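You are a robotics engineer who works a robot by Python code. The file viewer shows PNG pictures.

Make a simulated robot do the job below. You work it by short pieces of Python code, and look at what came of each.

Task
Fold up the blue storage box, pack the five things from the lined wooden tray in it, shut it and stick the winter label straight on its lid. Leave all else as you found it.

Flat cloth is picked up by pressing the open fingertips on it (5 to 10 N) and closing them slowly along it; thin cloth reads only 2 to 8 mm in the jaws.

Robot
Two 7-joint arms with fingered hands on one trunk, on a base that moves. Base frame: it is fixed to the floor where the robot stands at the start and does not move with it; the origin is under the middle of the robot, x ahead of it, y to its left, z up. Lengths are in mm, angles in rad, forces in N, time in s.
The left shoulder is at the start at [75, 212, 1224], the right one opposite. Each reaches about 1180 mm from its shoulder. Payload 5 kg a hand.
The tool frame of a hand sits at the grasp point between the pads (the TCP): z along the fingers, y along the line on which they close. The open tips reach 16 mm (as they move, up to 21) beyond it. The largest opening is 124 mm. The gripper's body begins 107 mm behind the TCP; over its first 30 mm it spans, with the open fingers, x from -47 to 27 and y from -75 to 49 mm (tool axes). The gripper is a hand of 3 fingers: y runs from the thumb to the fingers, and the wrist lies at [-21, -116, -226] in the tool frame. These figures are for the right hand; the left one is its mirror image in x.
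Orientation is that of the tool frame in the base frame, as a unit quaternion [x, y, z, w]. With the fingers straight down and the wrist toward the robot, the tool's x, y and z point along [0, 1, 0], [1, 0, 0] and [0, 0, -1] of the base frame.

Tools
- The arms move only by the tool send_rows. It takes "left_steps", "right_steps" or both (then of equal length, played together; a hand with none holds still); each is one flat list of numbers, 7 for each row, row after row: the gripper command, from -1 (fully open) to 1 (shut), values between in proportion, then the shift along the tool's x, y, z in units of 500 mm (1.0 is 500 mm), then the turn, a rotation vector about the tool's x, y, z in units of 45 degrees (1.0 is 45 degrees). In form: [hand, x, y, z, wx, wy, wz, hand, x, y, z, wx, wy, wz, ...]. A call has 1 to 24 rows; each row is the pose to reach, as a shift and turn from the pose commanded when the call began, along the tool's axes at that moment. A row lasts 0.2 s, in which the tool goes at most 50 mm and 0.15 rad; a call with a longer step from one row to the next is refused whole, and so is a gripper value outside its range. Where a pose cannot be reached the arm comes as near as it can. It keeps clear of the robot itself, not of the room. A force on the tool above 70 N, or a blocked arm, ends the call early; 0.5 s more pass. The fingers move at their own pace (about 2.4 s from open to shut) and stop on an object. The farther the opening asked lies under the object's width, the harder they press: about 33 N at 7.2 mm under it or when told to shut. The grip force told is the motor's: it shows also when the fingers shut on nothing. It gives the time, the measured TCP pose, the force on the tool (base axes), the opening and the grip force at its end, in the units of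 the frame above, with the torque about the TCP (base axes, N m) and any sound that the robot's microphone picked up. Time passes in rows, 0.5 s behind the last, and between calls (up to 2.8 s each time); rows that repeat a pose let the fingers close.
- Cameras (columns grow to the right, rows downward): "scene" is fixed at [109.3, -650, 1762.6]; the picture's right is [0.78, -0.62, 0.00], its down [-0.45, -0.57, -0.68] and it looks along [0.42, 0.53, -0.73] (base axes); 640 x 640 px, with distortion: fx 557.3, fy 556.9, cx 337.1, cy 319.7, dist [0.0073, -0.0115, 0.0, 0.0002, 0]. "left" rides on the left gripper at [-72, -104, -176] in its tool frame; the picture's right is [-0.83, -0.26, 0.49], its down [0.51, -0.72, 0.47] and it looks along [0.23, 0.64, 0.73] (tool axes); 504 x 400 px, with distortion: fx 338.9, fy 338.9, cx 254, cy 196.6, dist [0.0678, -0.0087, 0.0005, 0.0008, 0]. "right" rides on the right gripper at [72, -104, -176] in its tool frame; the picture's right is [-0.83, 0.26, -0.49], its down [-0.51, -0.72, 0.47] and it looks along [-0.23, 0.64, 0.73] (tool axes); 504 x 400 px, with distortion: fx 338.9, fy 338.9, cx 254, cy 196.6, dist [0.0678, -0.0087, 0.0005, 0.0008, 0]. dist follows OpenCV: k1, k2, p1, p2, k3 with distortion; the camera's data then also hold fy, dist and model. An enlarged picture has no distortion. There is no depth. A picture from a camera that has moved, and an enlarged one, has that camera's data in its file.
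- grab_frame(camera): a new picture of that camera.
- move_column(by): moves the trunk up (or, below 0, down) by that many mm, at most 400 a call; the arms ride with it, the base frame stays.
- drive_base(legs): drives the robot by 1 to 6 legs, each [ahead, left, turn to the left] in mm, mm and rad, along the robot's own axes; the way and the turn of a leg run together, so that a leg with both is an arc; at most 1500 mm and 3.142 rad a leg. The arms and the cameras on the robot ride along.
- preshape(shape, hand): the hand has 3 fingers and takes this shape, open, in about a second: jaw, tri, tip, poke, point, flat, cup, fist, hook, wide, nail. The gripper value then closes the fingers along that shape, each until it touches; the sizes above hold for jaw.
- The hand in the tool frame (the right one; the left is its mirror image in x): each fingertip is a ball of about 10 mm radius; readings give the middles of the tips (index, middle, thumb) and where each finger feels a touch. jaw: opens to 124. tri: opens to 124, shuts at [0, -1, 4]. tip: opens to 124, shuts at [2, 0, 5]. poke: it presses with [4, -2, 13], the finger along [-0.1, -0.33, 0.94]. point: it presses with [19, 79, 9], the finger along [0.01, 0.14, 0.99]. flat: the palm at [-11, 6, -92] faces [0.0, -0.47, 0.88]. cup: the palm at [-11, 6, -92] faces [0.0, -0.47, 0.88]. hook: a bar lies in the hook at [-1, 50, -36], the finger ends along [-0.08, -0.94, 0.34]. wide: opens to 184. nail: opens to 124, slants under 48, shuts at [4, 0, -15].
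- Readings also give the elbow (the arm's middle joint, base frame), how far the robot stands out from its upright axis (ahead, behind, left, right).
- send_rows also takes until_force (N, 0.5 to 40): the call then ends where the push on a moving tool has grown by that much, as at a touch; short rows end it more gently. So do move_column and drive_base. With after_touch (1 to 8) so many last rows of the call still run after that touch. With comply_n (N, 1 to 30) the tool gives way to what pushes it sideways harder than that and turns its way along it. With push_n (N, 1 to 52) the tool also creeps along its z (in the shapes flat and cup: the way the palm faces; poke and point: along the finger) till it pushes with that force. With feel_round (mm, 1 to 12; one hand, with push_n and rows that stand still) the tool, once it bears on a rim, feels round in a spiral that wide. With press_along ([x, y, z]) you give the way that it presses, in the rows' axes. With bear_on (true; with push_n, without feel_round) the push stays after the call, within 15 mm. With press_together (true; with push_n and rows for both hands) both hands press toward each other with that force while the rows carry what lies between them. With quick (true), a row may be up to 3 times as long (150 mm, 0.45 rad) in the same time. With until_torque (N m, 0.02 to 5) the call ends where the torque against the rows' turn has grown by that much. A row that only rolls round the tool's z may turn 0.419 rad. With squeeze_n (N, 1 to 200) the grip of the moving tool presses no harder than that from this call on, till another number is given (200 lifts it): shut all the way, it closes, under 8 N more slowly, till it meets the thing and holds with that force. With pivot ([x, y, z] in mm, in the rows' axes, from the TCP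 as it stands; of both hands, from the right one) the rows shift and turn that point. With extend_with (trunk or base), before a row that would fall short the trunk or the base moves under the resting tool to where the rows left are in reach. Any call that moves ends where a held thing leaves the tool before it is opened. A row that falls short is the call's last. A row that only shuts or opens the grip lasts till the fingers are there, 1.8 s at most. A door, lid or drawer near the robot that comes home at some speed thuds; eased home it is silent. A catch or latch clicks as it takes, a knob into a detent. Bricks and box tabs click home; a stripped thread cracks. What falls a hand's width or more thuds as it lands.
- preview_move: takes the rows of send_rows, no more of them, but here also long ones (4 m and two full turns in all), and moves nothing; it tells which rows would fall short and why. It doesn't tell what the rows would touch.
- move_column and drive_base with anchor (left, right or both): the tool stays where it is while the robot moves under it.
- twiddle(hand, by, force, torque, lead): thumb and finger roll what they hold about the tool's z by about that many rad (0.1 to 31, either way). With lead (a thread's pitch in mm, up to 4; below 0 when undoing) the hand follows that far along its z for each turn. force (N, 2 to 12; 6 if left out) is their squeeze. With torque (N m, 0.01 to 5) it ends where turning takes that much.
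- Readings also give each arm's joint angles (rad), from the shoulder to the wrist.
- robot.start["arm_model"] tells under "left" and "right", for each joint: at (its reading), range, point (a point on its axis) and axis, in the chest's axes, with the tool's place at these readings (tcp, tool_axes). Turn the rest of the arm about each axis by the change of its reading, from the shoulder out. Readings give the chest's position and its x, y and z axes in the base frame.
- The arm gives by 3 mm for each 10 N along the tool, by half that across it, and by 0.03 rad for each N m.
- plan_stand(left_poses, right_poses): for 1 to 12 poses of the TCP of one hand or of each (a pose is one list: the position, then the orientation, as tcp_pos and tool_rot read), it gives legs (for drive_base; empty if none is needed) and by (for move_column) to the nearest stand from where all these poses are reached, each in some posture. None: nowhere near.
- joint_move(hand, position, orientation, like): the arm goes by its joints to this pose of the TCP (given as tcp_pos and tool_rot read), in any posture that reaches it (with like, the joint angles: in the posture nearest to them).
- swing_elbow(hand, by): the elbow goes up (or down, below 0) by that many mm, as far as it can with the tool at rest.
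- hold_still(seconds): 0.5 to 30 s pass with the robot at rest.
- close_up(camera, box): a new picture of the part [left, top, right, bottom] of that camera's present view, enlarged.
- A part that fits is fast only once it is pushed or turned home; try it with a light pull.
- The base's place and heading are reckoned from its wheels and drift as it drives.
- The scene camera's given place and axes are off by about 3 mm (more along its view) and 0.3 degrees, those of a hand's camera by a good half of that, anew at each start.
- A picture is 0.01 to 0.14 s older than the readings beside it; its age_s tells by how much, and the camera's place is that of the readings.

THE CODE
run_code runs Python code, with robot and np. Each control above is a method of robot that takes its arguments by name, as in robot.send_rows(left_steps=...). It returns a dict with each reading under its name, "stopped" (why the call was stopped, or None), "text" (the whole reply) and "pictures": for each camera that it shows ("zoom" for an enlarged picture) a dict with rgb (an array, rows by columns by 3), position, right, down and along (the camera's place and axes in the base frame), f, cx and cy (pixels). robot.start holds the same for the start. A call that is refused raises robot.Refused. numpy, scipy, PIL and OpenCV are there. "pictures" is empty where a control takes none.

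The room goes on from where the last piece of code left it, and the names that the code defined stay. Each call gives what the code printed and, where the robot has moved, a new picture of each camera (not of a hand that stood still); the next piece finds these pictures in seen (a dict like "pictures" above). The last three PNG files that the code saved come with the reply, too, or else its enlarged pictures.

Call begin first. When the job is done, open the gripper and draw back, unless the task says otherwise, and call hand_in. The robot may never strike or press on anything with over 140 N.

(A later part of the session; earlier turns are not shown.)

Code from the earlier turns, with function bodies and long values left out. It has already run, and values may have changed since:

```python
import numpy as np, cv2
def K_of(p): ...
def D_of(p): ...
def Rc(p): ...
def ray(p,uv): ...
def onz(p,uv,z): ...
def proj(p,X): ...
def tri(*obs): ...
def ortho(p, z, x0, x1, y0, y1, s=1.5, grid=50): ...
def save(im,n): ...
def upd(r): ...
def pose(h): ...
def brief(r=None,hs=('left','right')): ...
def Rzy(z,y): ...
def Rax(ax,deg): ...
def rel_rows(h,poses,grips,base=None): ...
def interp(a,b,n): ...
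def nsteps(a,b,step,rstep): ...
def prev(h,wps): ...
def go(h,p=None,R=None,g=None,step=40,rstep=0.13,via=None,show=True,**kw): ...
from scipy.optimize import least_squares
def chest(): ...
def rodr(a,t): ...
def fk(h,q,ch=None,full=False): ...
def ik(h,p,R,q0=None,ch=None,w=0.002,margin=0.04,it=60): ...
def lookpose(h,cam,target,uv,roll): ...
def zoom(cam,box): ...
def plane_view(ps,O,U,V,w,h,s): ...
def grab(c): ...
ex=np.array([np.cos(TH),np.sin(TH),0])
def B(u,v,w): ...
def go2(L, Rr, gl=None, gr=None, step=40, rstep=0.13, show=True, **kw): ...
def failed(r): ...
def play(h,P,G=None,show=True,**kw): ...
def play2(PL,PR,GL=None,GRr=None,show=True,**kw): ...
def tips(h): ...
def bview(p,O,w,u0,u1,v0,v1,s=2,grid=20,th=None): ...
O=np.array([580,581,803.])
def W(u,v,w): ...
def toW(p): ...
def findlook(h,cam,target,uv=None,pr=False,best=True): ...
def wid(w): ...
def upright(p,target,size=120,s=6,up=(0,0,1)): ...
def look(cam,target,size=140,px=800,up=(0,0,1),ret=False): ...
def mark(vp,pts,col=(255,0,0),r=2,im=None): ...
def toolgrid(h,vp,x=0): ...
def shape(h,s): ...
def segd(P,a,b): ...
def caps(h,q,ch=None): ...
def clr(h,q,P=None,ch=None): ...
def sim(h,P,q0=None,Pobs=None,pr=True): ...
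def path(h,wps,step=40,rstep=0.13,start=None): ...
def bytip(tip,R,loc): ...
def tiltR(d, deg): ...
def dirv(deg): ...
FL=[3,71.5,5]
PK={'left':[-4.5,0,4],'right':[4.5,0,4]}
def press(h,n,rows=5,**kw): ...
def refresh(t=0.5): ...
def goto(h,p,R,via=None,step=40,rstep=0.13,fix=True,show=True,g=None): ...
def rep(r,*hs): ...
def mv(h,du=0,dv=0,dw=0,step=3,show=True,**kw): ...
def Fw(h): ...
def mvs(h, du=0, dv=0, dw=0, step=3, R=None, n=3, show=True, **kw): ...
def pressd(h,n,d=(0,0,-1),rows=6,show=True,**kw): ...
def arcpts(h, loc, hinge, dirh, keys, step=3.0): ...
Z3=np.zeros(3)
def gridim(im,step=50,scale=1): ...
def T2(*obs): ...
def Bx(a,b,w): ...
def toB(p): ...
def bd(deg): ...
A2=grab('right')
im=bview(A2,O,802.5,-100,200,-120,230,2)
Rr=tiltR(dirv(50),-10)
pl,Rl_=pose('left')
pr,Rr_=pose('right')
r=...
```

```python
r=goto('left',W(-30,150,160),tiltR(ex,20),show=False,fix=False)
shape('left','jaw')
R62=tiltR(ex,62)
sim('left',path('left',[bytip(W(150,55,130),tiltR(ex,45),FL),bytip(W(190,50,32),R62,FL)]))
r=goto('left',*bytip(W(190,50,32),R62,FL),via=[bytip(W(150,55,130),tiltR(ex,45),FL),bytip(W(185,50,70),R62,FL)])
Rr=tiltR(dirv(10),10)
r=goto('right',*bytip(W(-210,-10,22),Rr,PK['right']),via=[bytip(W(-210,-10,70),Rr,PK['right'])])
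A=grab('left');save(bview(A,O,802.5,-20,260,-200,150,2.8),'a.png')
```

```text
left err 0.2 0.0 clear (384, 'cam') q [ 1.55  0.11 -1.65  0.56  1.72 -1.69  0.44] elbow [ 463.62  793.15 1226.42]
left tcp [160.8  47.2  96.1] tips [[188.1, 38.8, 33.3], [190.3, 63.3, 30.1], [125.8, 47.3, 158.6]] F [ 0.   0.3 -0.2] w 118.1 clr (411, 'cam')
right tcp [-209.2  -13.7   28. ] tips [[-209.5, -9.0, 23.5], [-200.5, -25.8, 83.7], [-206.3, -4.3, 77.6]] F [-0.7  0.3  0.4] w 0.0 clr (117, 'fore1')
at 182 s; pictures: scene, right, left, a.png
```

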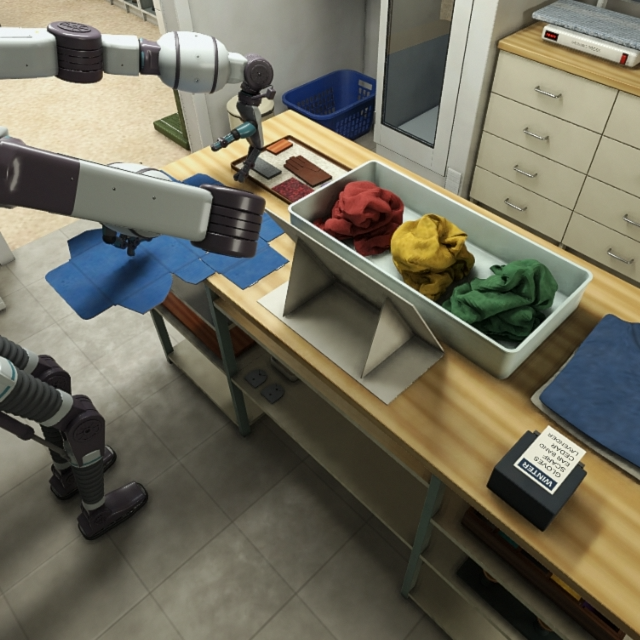

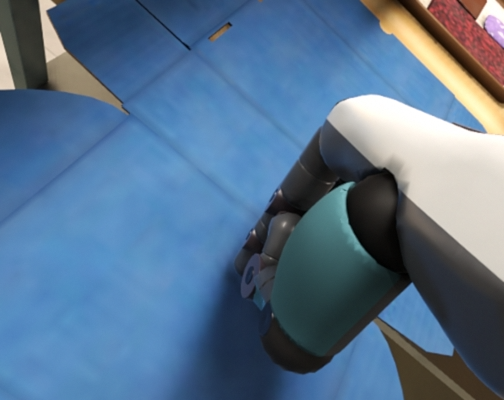

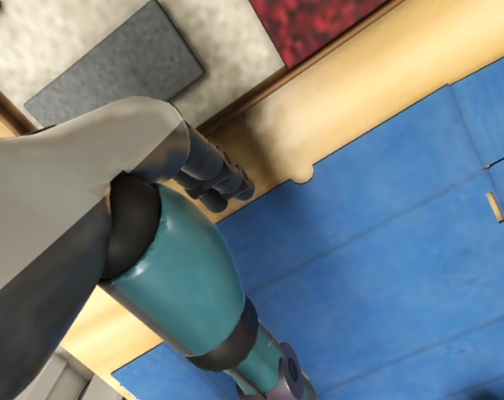

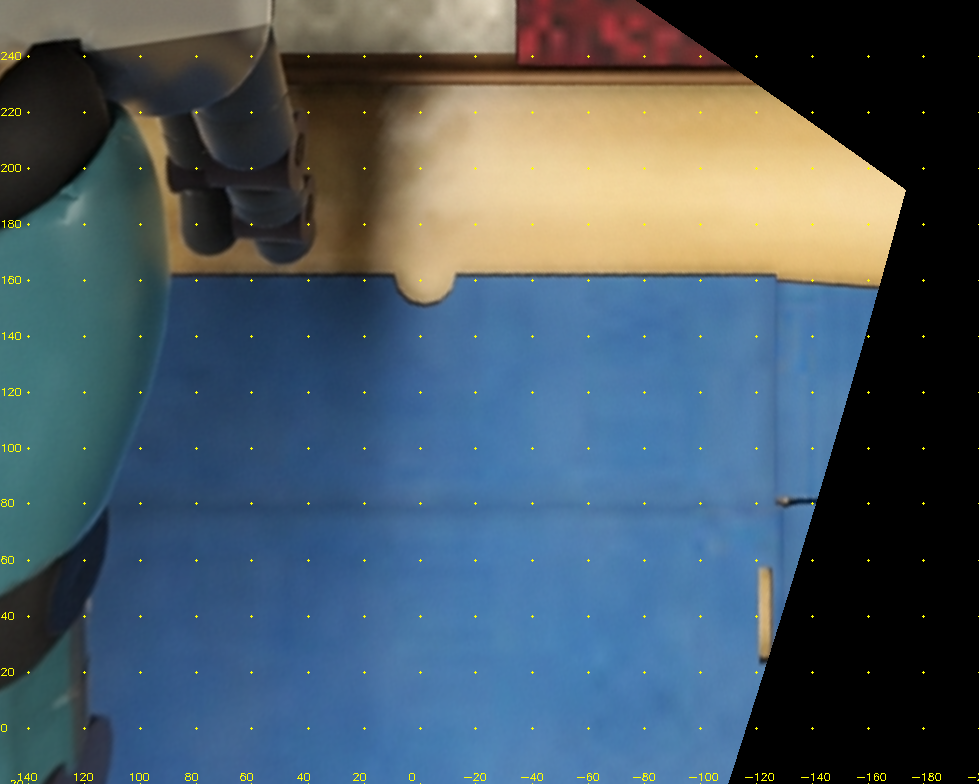

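```python
BP=np.array([-2.5,-2,0.])
r=mvs('right',dw=-35,step=3)
va=look('left',W(155,0,60),100,600);vb=look('right',W(155,0,60),100,600)
save(np.hstack([gridim(va['rgb']),gridim(vb['rgb'])]),'a.png')
```

```text
> right_touch: [[8.1, 5.9, 14.8], -, -]
right tcp [-210.3  -15.   -10.1] tips [[-210.7, -10.3, -14.2], [-201.7, -27.0, 45.6], [-207.5, -5.5, 39.5]] F [ 0.1  0.2 -0.3] w 0.0 clr (117, 'fore1')
at 185 s; pictures: scene, right, a.png
```

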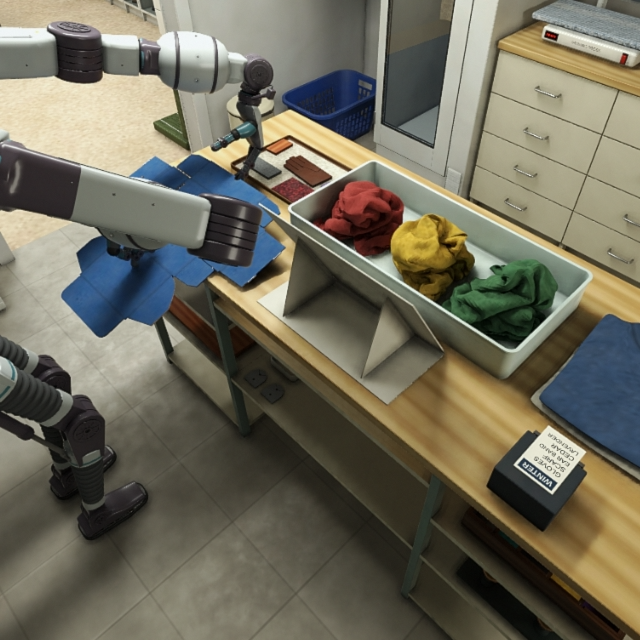

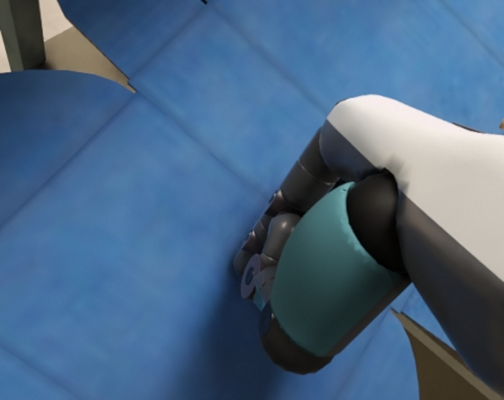

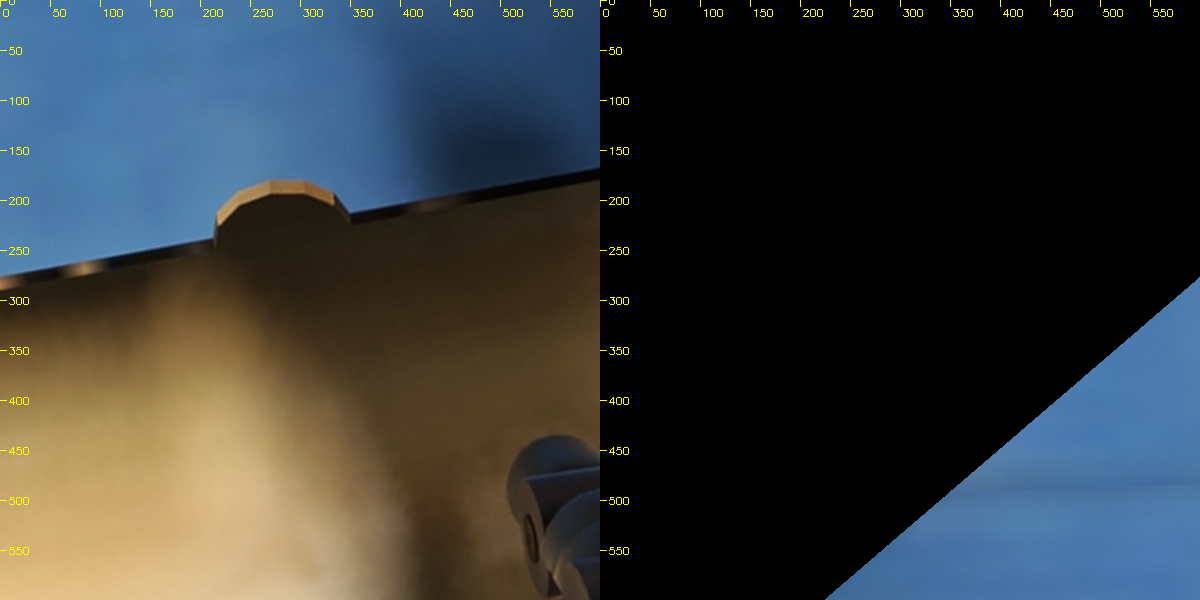

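```python
for z in range(860,890,4):
    q=toW(onz(va,(283,225),z));print(q,round(np.hypot(q[0]+115,q[2]-3),1))
r=goto('left',*bytip(W(122,50,34),R62,FL),step=8)
save(grab('left')['rgb'],'a.png')
r=mvs('right',dw=45,step=4)
save(grab('left')['rgb'],'b.png')
```

```text
[140.18   0.25  60.  ] 261.5
[142.59  -0.2   64.  ] 264.7
[145.    -0.66  68.  ] 268.0
[147.41  -1.12  72.  ] 271.3
[149.82  -1.58  76.  ] 274.7
[152.23  -2.03  80.  ] 278.1
[154.64  -2.49  84.  ] 281.5
[157.05  -2.95  88.  ] 285.0
left tcp [93.  48.  99.4] tips [[120.5, 39.8, 36.7], [122.8, 64.3, 33.6], [57.9, 48.1, 161.8]] F [-0.6  0.5  0.3] w 118.1 clr (376, 'cam')
right tcp [-209.3  -14.9   35.5] tips [[-209.7, -10.2, 31.4], [-200.6, -27.0, 91.2], [-207.4, -5.1, 85.9]] F [ 0.1 -0.   0.2] w 0.0 clr (118, 'fore1')
at 191 s; pictures: scene, right, left, a.png, b.png
```

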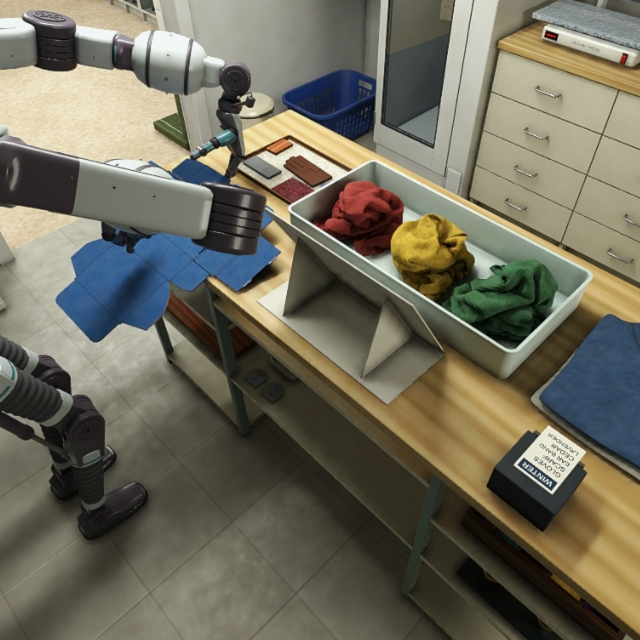

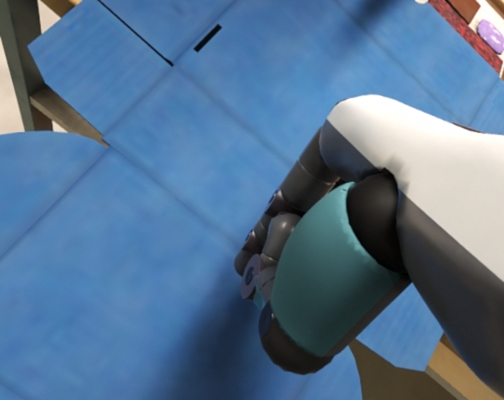

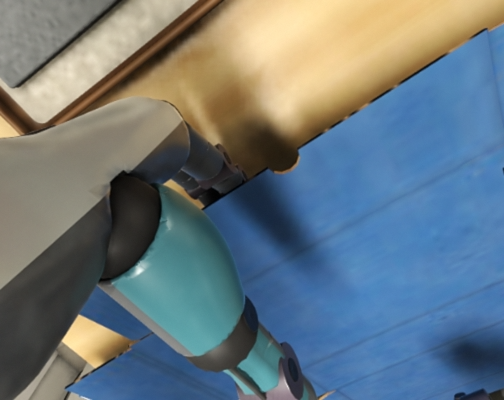

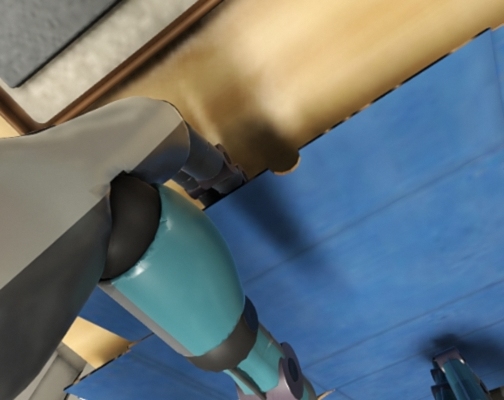

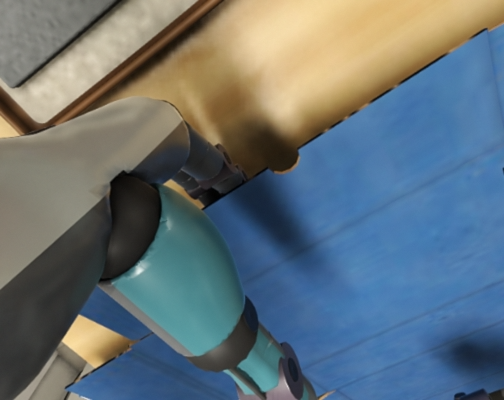

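```python
A=grab('left');A2=grab('right')
def blank_lines(T):
    L=[[(164,-125),(164,-11)],[(164,11),(164,125)],[(81.5,-126),(81.5,126)],[(-81.5,-126),(-81.5,126)],[(-164,-126),(-164,126)],[(-82,126.5),(82,126.5)],[(-82,-126.5),(82,-126.5)],
       [(27,119),(60,119),(60,124.5),(27,124.5),(27,119)],[(-27,119),(-60,119),(-60,124.5),(-27,124.5),(-27,119)],[(27,-119),(60,-119),(60,-124.5),(27,-124.5),(27,-119)],[(164,-11),(156,-8),(153,0),(156,8),(164,11)],[(164,-125),(84,-125)]]
    return [np.array([T(a,b) for a,b in l]) for l in L]
def drawl(p,lines,s=2,col=(255,0,0),im=None):
    im=cv2.resize(p['rgb'],None,fx=s,fy=s,interpolation=cv2.INTER_CUBIC) if im is None else im
    for l in lines:
        l=np.array(l);pts=np.vstack([np.linspace(l[i],l[i+1],8) for i in range(len(l)-1)])
        ok=((pts-p['position'])@Rc(p)[2])>30;Xc=(pts-p['position'])@Rc(p).T;ok&=np.hypot(Xc[:,0],Xc[:,1])<1.4*Xc[:,2]
        q=(proj(p,pts)+.5)*s-.5
        for i in range(len(q)-1):
            if ok[i] and ok[i+1]: cv2.line(im,tuple(int(round(t*8)) for t in q[i]),tuple(int(round(t*8)) for t in q[i+1]),col,1,cv2.LINE_AA,3)
    return im
def tilted(u0,v0,yaw,t):
    def T(a,b):
        y=np.radians(yaw);u=u0+a*np.cos(y)-b*np.sin(y);v=v0+a*np.sin(y)+b*np.cos(y);tt=np.radians(t)
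        return W(-115+(u+115)*np.cos(tt)-3*np.sin(tt),v,(u+115)*np.sin(tt)+3*np.cos(tt))
    return T
obs=[(A,(164,-125),(489,28)),(A,(164,-11),(299,151)),(A,(164,11),(268,169)),(A2,(-164,118),(105,143)),(A2,(-82,126),(172,64)),(A2,(-43,122),(208,38))]
f=lambda x:np.concatenate([proj(p,tilted(*x)(*ab))[0]-uv for p,ab,uv in obs])
s=least_squares(f,[0,0,0,12]);print(s.x,s.fun);T=tilted(*s.x);print(toW(T(164,50)))
save(drawl(A,blank_lines(T)),'a.png')
```

```text
[-19.56  -1.51   0.13  15.67] [ 1.12 -0.01 -0.91 -1.31  0.01 -0.3   1.39  0.89 -1.27  0.17 -3.06 -0.98]
[133.88  48.86  72.94]
at 191 s; pictures: a.png
```

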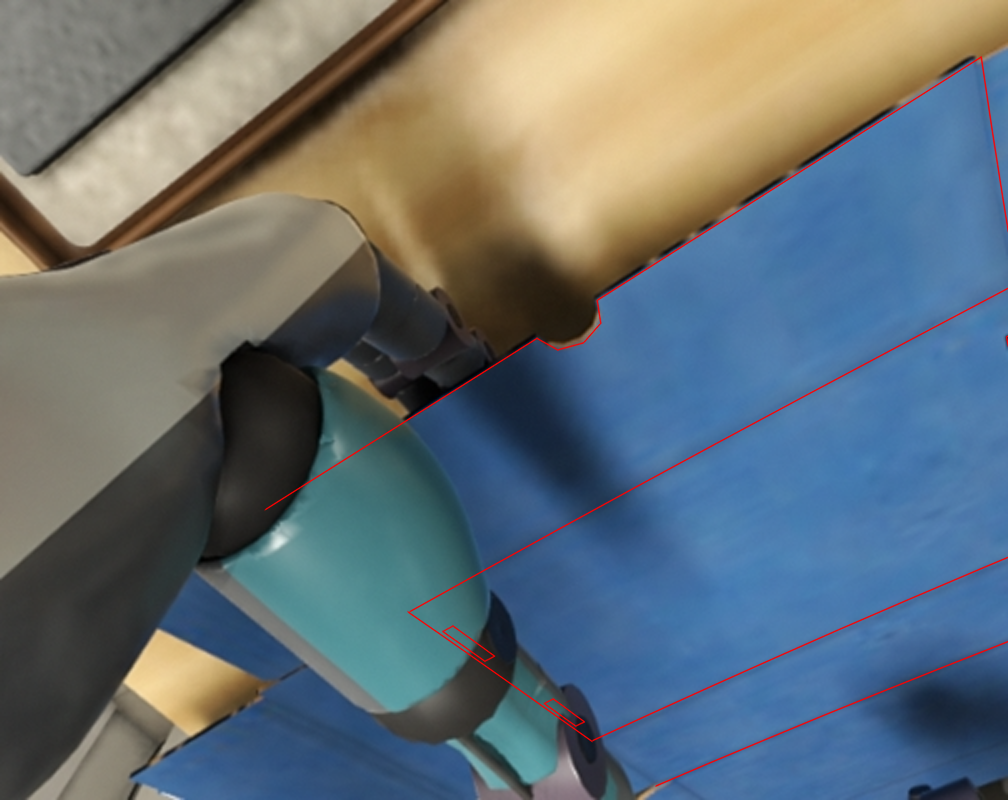

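```python
Rr=tiltR(dirv(10),-12)
pl,Rl_=pose('left')
r=go2([(pl+B(-8,0,-1),Rl_),(pl+B(-15,0,-2),Rl_),(pl+B(-15,0,-2),Rl_)],[bytip(W(-170,-30,65),Rr,PK['right']),bytip(W(-25,-45,70),Rr,PK['right']),bytip(W(-25,-45,44),Rr,PK['right'])],step=30,show=False)
rep(r,'left','right')
r=go('right',*bytip(W(-20,-45,24),Rr,PK['right']),step=3,show=False);rep(r,'left','right')
save(grab('left')['rgb'],'a.png')
```

```text
left tcp [77.1 48.6 97. ] tips [[104.6, 40.3, 34.3], [106.9, 64.8, 31.2], [41.9, 48.6, 159.4]] F [-0.1  0.   0.3] w 118.1 clr (367, 'cam')
right tcp [-24.2 -51.1  47.5] tips [[-23.2, -46.1, 43.8], [-36.0, -67.2, 101.5], [-40.8, -45.0, 95.8]] F [-1.  -0.1 -0.3] w 0.0 clr (75, 'fore2')
  > left_touch: [[-11.1, 56.7, -24.3], -, -]
  > right_touch: [[7.9, 5.4, 15.1], -, -]
left tcp [76.7 48.7 96.6] tips [[108.0, 39.6, 31.0], [106.2, 65.1, 30.7], [40.9, 48.9, 160.0]] F [ 0.8  1.1 -3.1] w 116.6 clr (368, 'cam')
right tcp [-21.6 -48.7  31.9] tips [[-21.3, -43.8, 27.9], [-34.1, -64.7, 85.8], [-38.6, -42.4, 80.0]] F [-1.8 -2.8  7.3] w 0.0 clr (72, 'fore2')
at 195 s; pictures: scene, right, left, a.png
```

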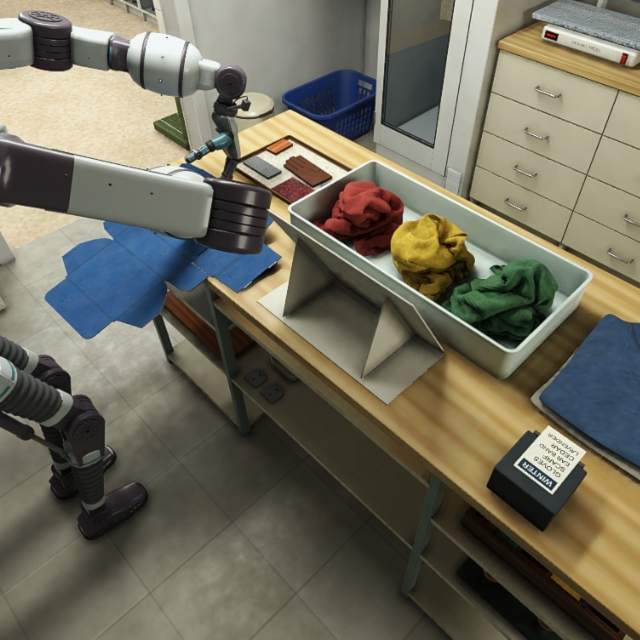

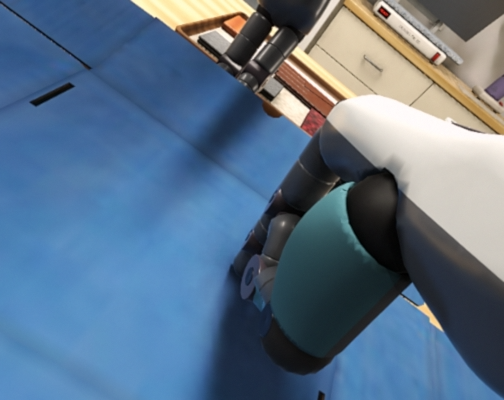

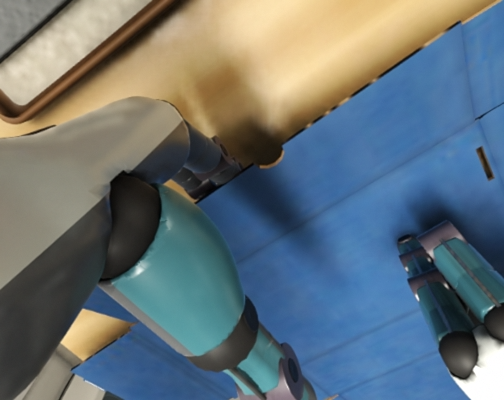

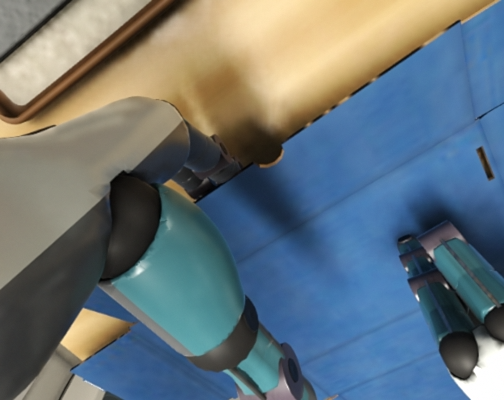

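```python
for k in range(3):
    r=mvs('right',du=1,dw=-6,step=2,show=False);rep(r,'left','right')
save(grab('left')['rgb'],'a.png')
```

```text
> left_touch: [[-10.3, 51.2, -20.1], -, -]
  > right_touch: [[8.5, 5.2, 14.9], -, -]
left tcp [76.8 48.8 97.4] tips [[106.8, 40.9, 32.6], [106.3, 65.1, 31.4], [41.0, 49.1, 160.8]] F [ 1.5 -0.1 -3.4] w 118.7 clr (369, 'cam')
right tcp [-20.7 -47.9  25.3] tips [[-19.3, -44.0, 22.4], [-33.3, -63.9, 79.2], [-36.9, -41.8, 73.7]] F [-4.8 -1.7  9.5] w 0.0 clr (69, 'fore2')
  > left_touch: [[-10.5, 57.7, -15.6], -, -]
  > right_touch: [[7.9, 6.2, 14.5], -, -]
left tcp [77.1 48.9 97.4] tips [[108.2, 40.3, 31.9], [106.7, 65.2, 31.5], [41.2, 49.2, 160.7]] F [ 2.1 -0.4 -2.8] w 117.6 clr (369, 'cam')
right tcp [-18.5 -48.3  19.2] tips [[-17.0, -44.4, 16.3], [-31.0, -64.2, 73.1], [-34.6, -42.2, 67.6]] F [-3.1 -0.6  6.6] w 0.0 clr (67, 'fore2')
  > left_touch: [[-10.1, 57.5, 7.2], -, -]
  > right_touch: [[7.9, 4.1, 14.5], -, -]
left tcp [76.6 48.7 96.7] tips [[102.7, 39.7, 38.4], [106.2, 65.0, 30.8], [40.6, 49.1, 160.0]] F [ 1.8 -0.6 -4.7] w 116.4 clr (369, 'cam')
right tcp [-17.7 -47.8  16.8] tips [[-16.7, -42.1, 13.4], [-30.4, -63.8, 70.7], [-33.9, -41.8, 65.1]] F [-4.1 -1.9 13.5] w 0.0 clr (66, 'fore2')
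at 203 s; pictures: scene, right, left, a.png
```

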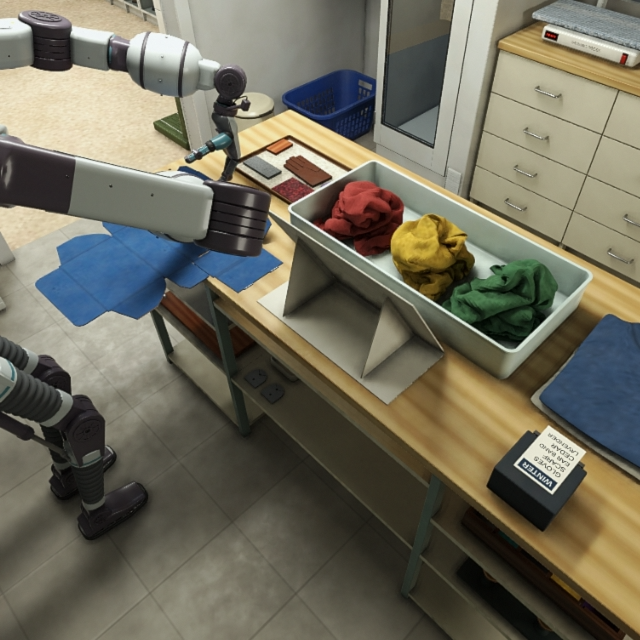

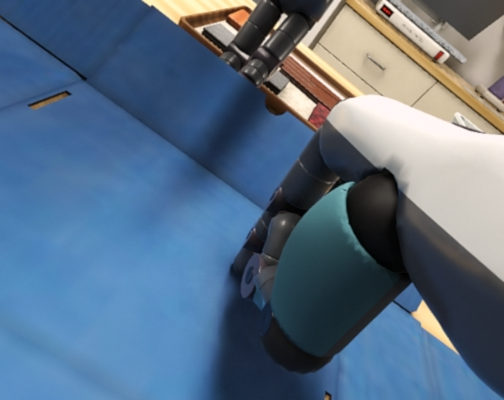

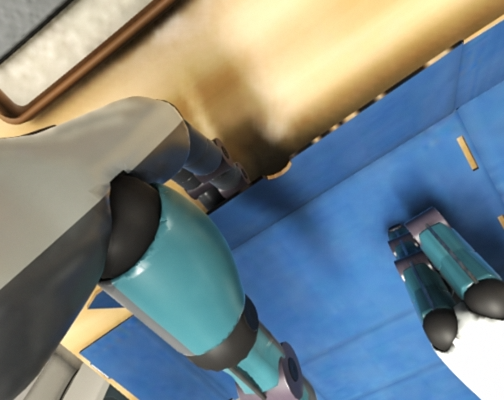

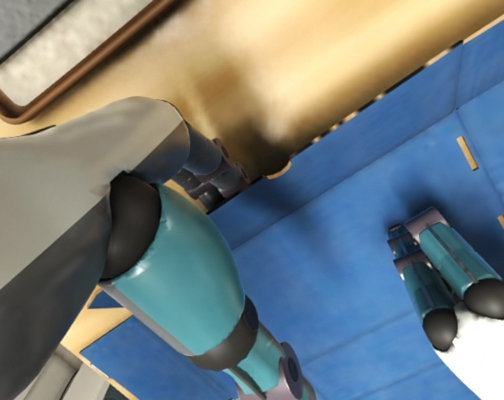

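```python
r=pressd('right',18,bear_on=True,rows=6)
ANG=dict(f=0,fl=0,fr=0,b=0,bl=0,br=0,lid=0,wl=0,wr=0,tk=0,sl=0,sr=0,pl=0,pr=0,il=0,ir=0)
def Hinge(par,pt,out,deg):
    # par: (R,t) maps flat coords to box coords; hinge through flat point pt; out = flat outward dir; folds up
    R,t=par;out=np.array([*out,0.]);ax=np.cross(out,[0,0,1]);Ri=Rax(ax,deg) if deg else np.eye(3);P=np.array([*pt,HZ])
    return (R@Ri,t+R@(P-Ri@P))
HZ=1.5
def frames(A):
    I=(np.eye(3),np.zeros(3));F={'base':I}
    F['f']=Hinge(I,(81.5,0),(1,0),A['f']);F['b']=Hinge(I,(-81.5,0),(-1,0),A['b'])
    F['lid']=Hinge(F['b'],(-164,0),(-1,0),A['lid']);F['tk']=Hinge(F['lid'],(-321,0),(-1,0),A['tk'])
    for s,n in((1,'l'),(-1,'r')):
        F['f'+n]=Hinge(F['f'],(0,s*124.5),(0,s),A['f'+n]);F['b'+n]=Hinge(F['b'],(0,s*124.5),(0,s),A['b'+n])
        F['w'+n]=Hinge(F['lid'],(0,s*115.5),(0,s),A['w'+n])
        F['s'+n]=Hinge(I,(0,s*127),(0,s),A['s'+n]);F['p'+n]=Hinge(F['s'+n],(0,s*210),(0,s),A['p'+n]);F['i'+n]=Hinge(F['p'+n],(0,s*216),(0,s),A['i'+n])
    return F
POLY={'base':[[(81.5,127),(81.5,-127),(-81.5,-127),(-81.5,127),(81.5,127)]]+[[(a*27,b*119),(a*60,b*119),(a*60,b*124.5),(a*27,b*124.5),(a*27,b*119)] for a in(1,-1) for b in(1,-1)],
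 'f':[[(81.5,125),(164,125),(164,11),(156,8),(153,0),(156,-8),(164,-11),(164,-125),(81.5,-125)]],
 'b':[[(-81.5,125),(-164,125),(-164,-125),(-81.5,-125)]],
 'lid':[[(-164,115.5),(-321,115.5),(-321,-115.5),(-164,-115.5)]],
 'tk':[[(-321,110),(-375,110),(-389,104),(-395,90),(-395,-90),(-389,-104),(-375,-110),(-321,-110)]]}
for s,n in((1,'l'),(-1,'r')):
    ear=[(85,125),(85,196),(90,201),(147,201),(158,178),(162,125)]
    POLY['f'+n]=[[(a,s*b) for a,b in ear]];POLY['b'+n]=[[(-a,s*b) for a,b in ear]]
    POLY['w'+n]=[[(a,s*b) for a,b in[(-167,115.5),(-168,127),(-175,144),(-187,159),(-210,177),(-236,190),(-289,190),(-314,115.5)]]]
    POLY['s'+n]=[[(a,s*b) for a,b in[(82.5,127),(82.5,210),(-82.5,210),(-82.5,127)]]]
    POLY['i'+n]=[[(a,s*b) for a,b in[(78,216),(74,296),(58,296),(58,299),(29,299),(29,296),(-29,296),(-29,299),(-58,299),(-58,296),(-74,296),(-78,216),(78,216)]]]
def PT(name,a,b,h=3,A=None,bp=None):
    R,t=frames(A or ANG)[name];q=R@np.array([a,b,h])+t;bp=BP if bp is None else bp;y=np.radians(bp[2])
    return W(bp[0]+q[0]*np.cos(y)-q[1]*np.sin(y),bp[1]+q[0]*np.sin(y)+q[1]*np.cos(y),q[2])
def wire(A=None,bp=None,names=None,h=3):
    F=frames(A or ANG);bp=BP if bp is None else bp;y=np.radians(bp[2]);out=[]
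    for n in names or POLY:
        R,t=F[n]
        for l in POLY[n]:
            q=np.array([[a,b,h] for a,b in l])@R.T+t
            out.append(np.array([W(bp[0]+x[0]*np.cos(y)-x[1]*np.sin(y),bp[1]+x[0]*np.sin(y)+x[1]*np.cos(y),x[2]) for x in q]))
    return out
def fit(obs,keys,pose_=True,apply=True):
    # obs: (pic,panel,(a,b[,h]),(u,v))
    def un(x):
        A=dict(ANG);A.update(zip(keys,x[3:] if pose_ else x));return A,(x[:3] if pose_ else BP)
    def f(x):
        A,bp=un(x);return np.concatenate([(proj(p,PT(n,*ab,A=A,bp=bp))[0]-uv)*np.linalg.norm(p['position']-Bx(0,0,40))/p['f'] for p,n,ab,uv in obs])
    s=least_squares(f,(list(BP) if pose_ else [])+[ANG[k] for k in keys]);A,bp=un(s.x)
    print('pose',np.array(bp).round(1),{k:round(float(A[k]),1) for k in keys},'res mm',s.fun.round(1))
    if apply: ANG.update(A);BP[:]=bp
A=grab('left');A2=grab('right');BP[:]=[-19,-1.5,0];ANG['f']=48
save(np.hstack([gridim(drawl(A,wire())),]),'a.png');save(gridim(drawl(A2,wire())),'b.png')
```

```text
> left_touch: [[-9.9, 51.5, -6.8], -, -]
  > right_touch: [[10.0, -4.9, 12.0], -, -]
right tcp [-15.1 -45.9  16. ] tips [[-22.9, -41.0, 14.0], [-28.0, -61.9, 69.8], [-31.5, -39.9, 64.3]] F [ 2.7 -0.4 16.5] w 0.0 clr (66, 'fore2')
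at 205 s; pictures: scene, a.png, b.png
```

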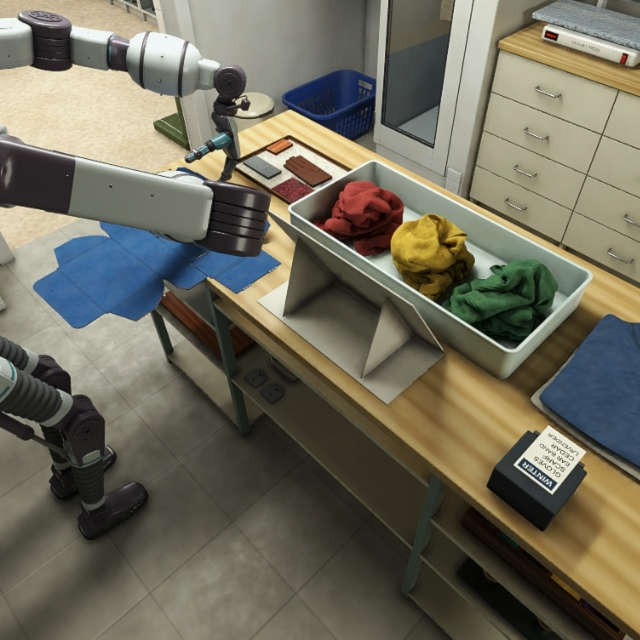

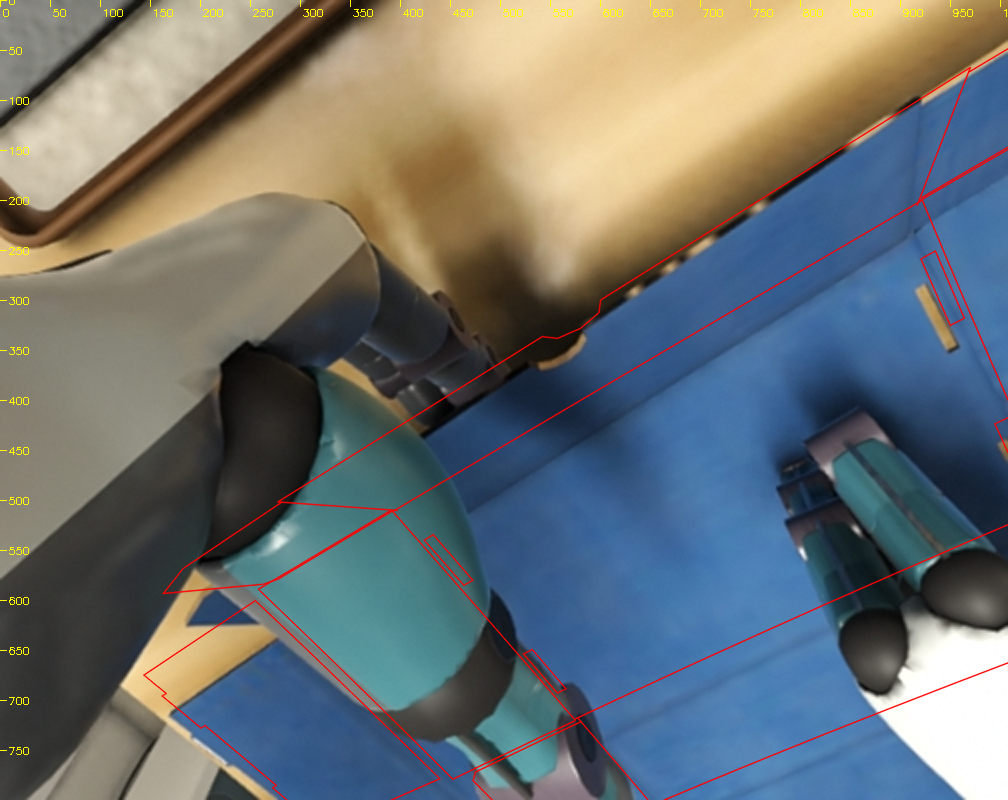

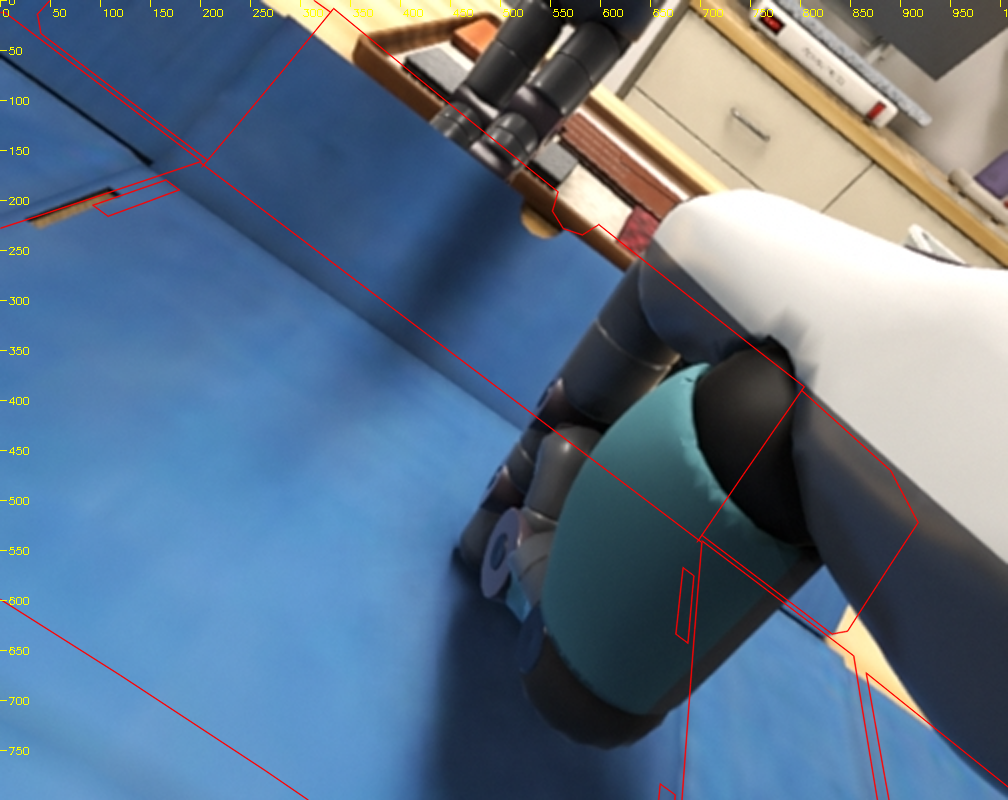

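```python
def px(u,v,s=2): return ((u+.5)/s-.5,(v+.5)/s-.5)
fit([(A,'base',(60,-122),px(921,287)),(A,'base',(27,-122),px(953,349)),(A,'f',(164,-125),px(921,101)),(A,'f',(164,-11),px(586,337)),(A,'il',(74,296),px(169,716)),
     (A2,'base',(60,122),px(114,192)),(A2,'base',(27,122),px(32,222)),(A2,'f',(164,125),px(289,14)),(A2,'f',(164,11),px(523,197))],['f'])
```

```text
pose [-34.8   2.4   2.4] {'f': 41.4} res mm [ 0.  -0.6  0.2 -0.3  0.8  1.3 -0.3 -2.8  1.9 -1.7 -0.9 -1.3 -1.3 -0.9 -0.7 -1.5  0.3 -0.5]
at 205 s; pictures: none, as the robot has not moved
```

```python
d1=bd(0);s1=bd(90)
p,R=pose('left');tipc=p+R@np.array(FL);HG=Bx(81.5,0,1.5);rel=tipc-HG;HG=HG+s1*(rel@s1)
a0=np.degrees(np.arctan2(rel[2],rel@d1));r0=np.hypot(rel[2],rel@d1);print(a0,r0)
R55=tiltR(bd(0),55)
P=arcpts('left',FL,HG,d1,[(a0,r0,R,Z3),(45,66,R55,-20*s1),(75,66,R55,-28*s1)],3.5);P+=[P[-1]]*3
r=play('left',P,show=False);rep(r,'left','right')
A=grab('left');A2=grab('right');ANG['f']=85
save(gridim(drawl(A,wire())),'a.png');save(gridim(drawl(A2,wire())),'b.png')
```

```text
25.290657194667908 68.65327171327662
  > left_touch: [[-9.0, 59.0, 12.5], -, -]
  > right_touch: [[8.9, 1.9, 14.4], -, -]
left tcp [ 25.8  16.2 127.6] tips [[57.6, 9.8, 71.6], [63.1, 33.1, 66.9], [-17.4, 14.0, 185.2]] F [2.9 1.3 0. ] w 121.5 clr (322, 'cam')
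right tcp [-19.1 -46.6  16.7] tips [[-22.1, -41.3, 13.9], [-31.6, -62.9, 70.5], [-36.1, -41.4, 63.2]] F [-8.7 -0.9 19. ] w 0.0 clr (69, 'fore2')
at 209 s; pictures: scene, right, left, a.png, b.png
```

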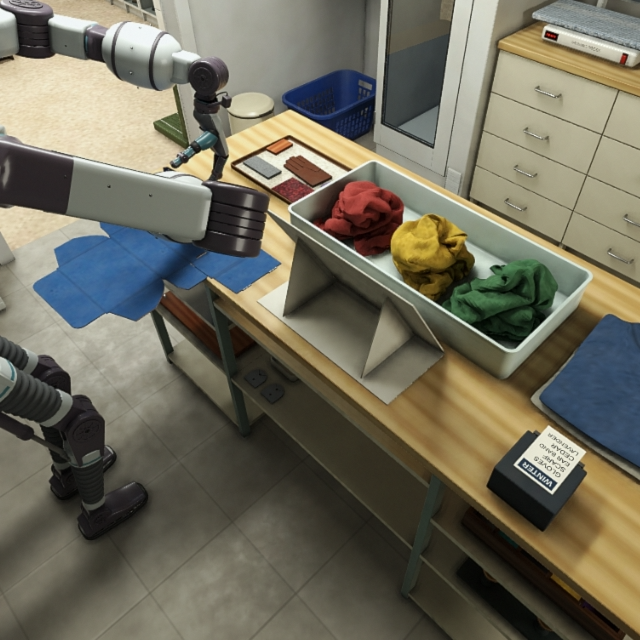

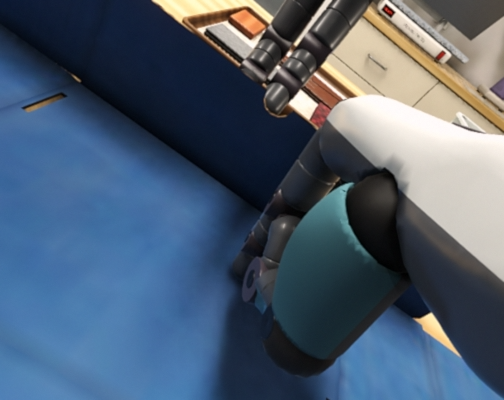

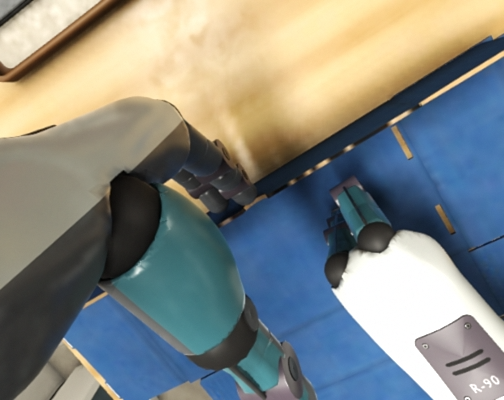

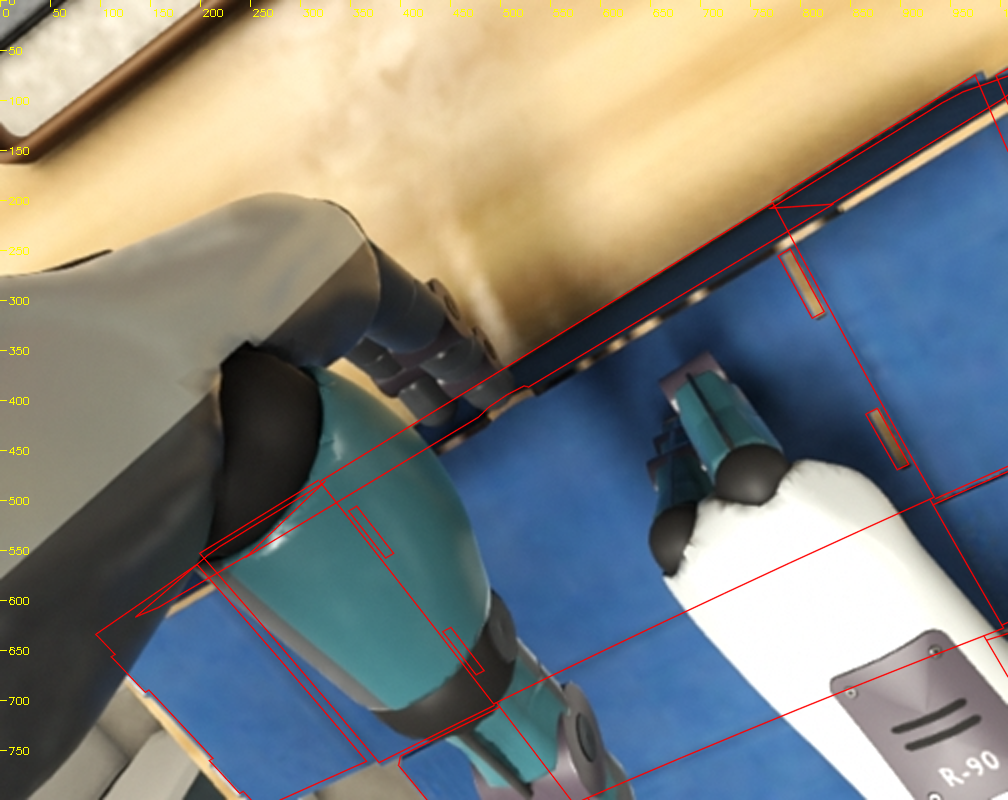

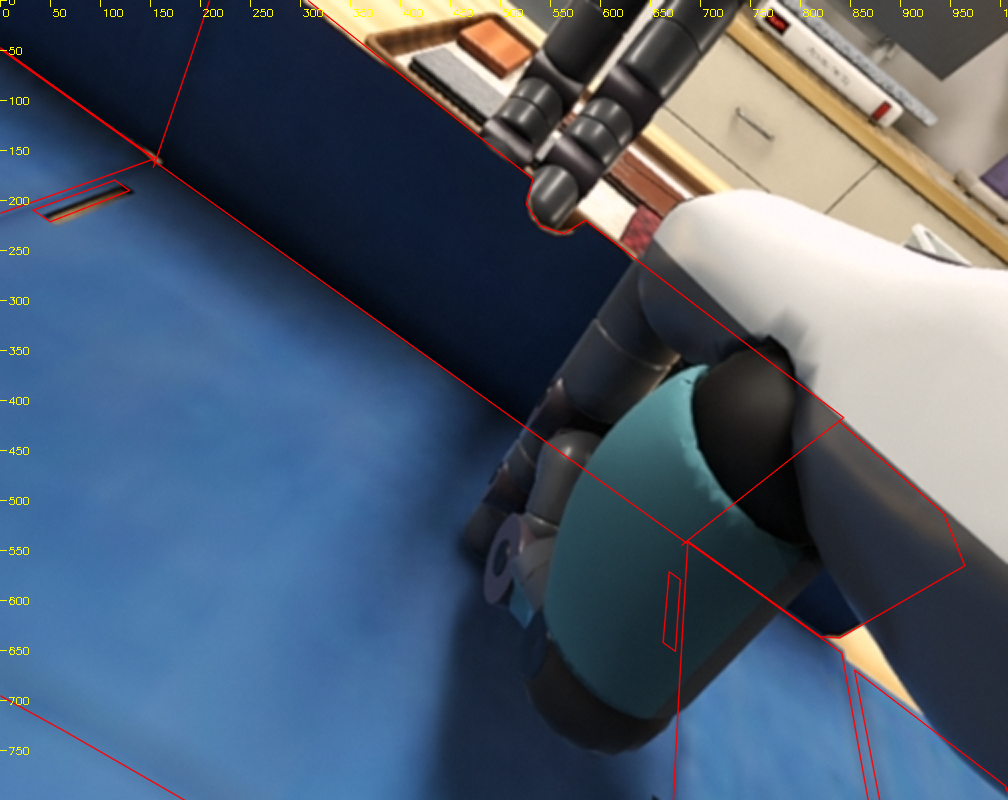

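```python
P=arcpts('left',FL,HG,d1,[(75,66,R55,-28*s1),(55,66,R55,-20*s1),(40,68,R55,-12*s1)],3.5);P+=[P[-1]]*3
r=play('left',P,show=False);rep(r,'left','right')
A=grab('left');A2=grab('right');ANG['f']=70
save(gridim(drawl(A,wire())),'a.png');save(gridim(drawl(A2,wire())),'b.png')
```

```text
> right_touch: [[9.2, 2.3, 14.5], -, -]
left tcp [ 59.6  33.9 106.2] tips [[97.4, 25.6, 46.6], [96.5, 49.7, 45.0], [16.8, 32.7, 164.1]] F [ 0.5  0.6 -0.2] w 123.2 clr (350, 'cam')
right tcp [-12.3 -47.5  16.1] tips [[-13.8, -42.8, 13.2], [-25.4, -63.7, 69.8], [-29.1, -40.9, 63.6]] F [ 5.   2.7 17.3] w 0.0 clr (65, 'fore2')
at 213 s; pictures: scene, right, left, a.png, b.png
```

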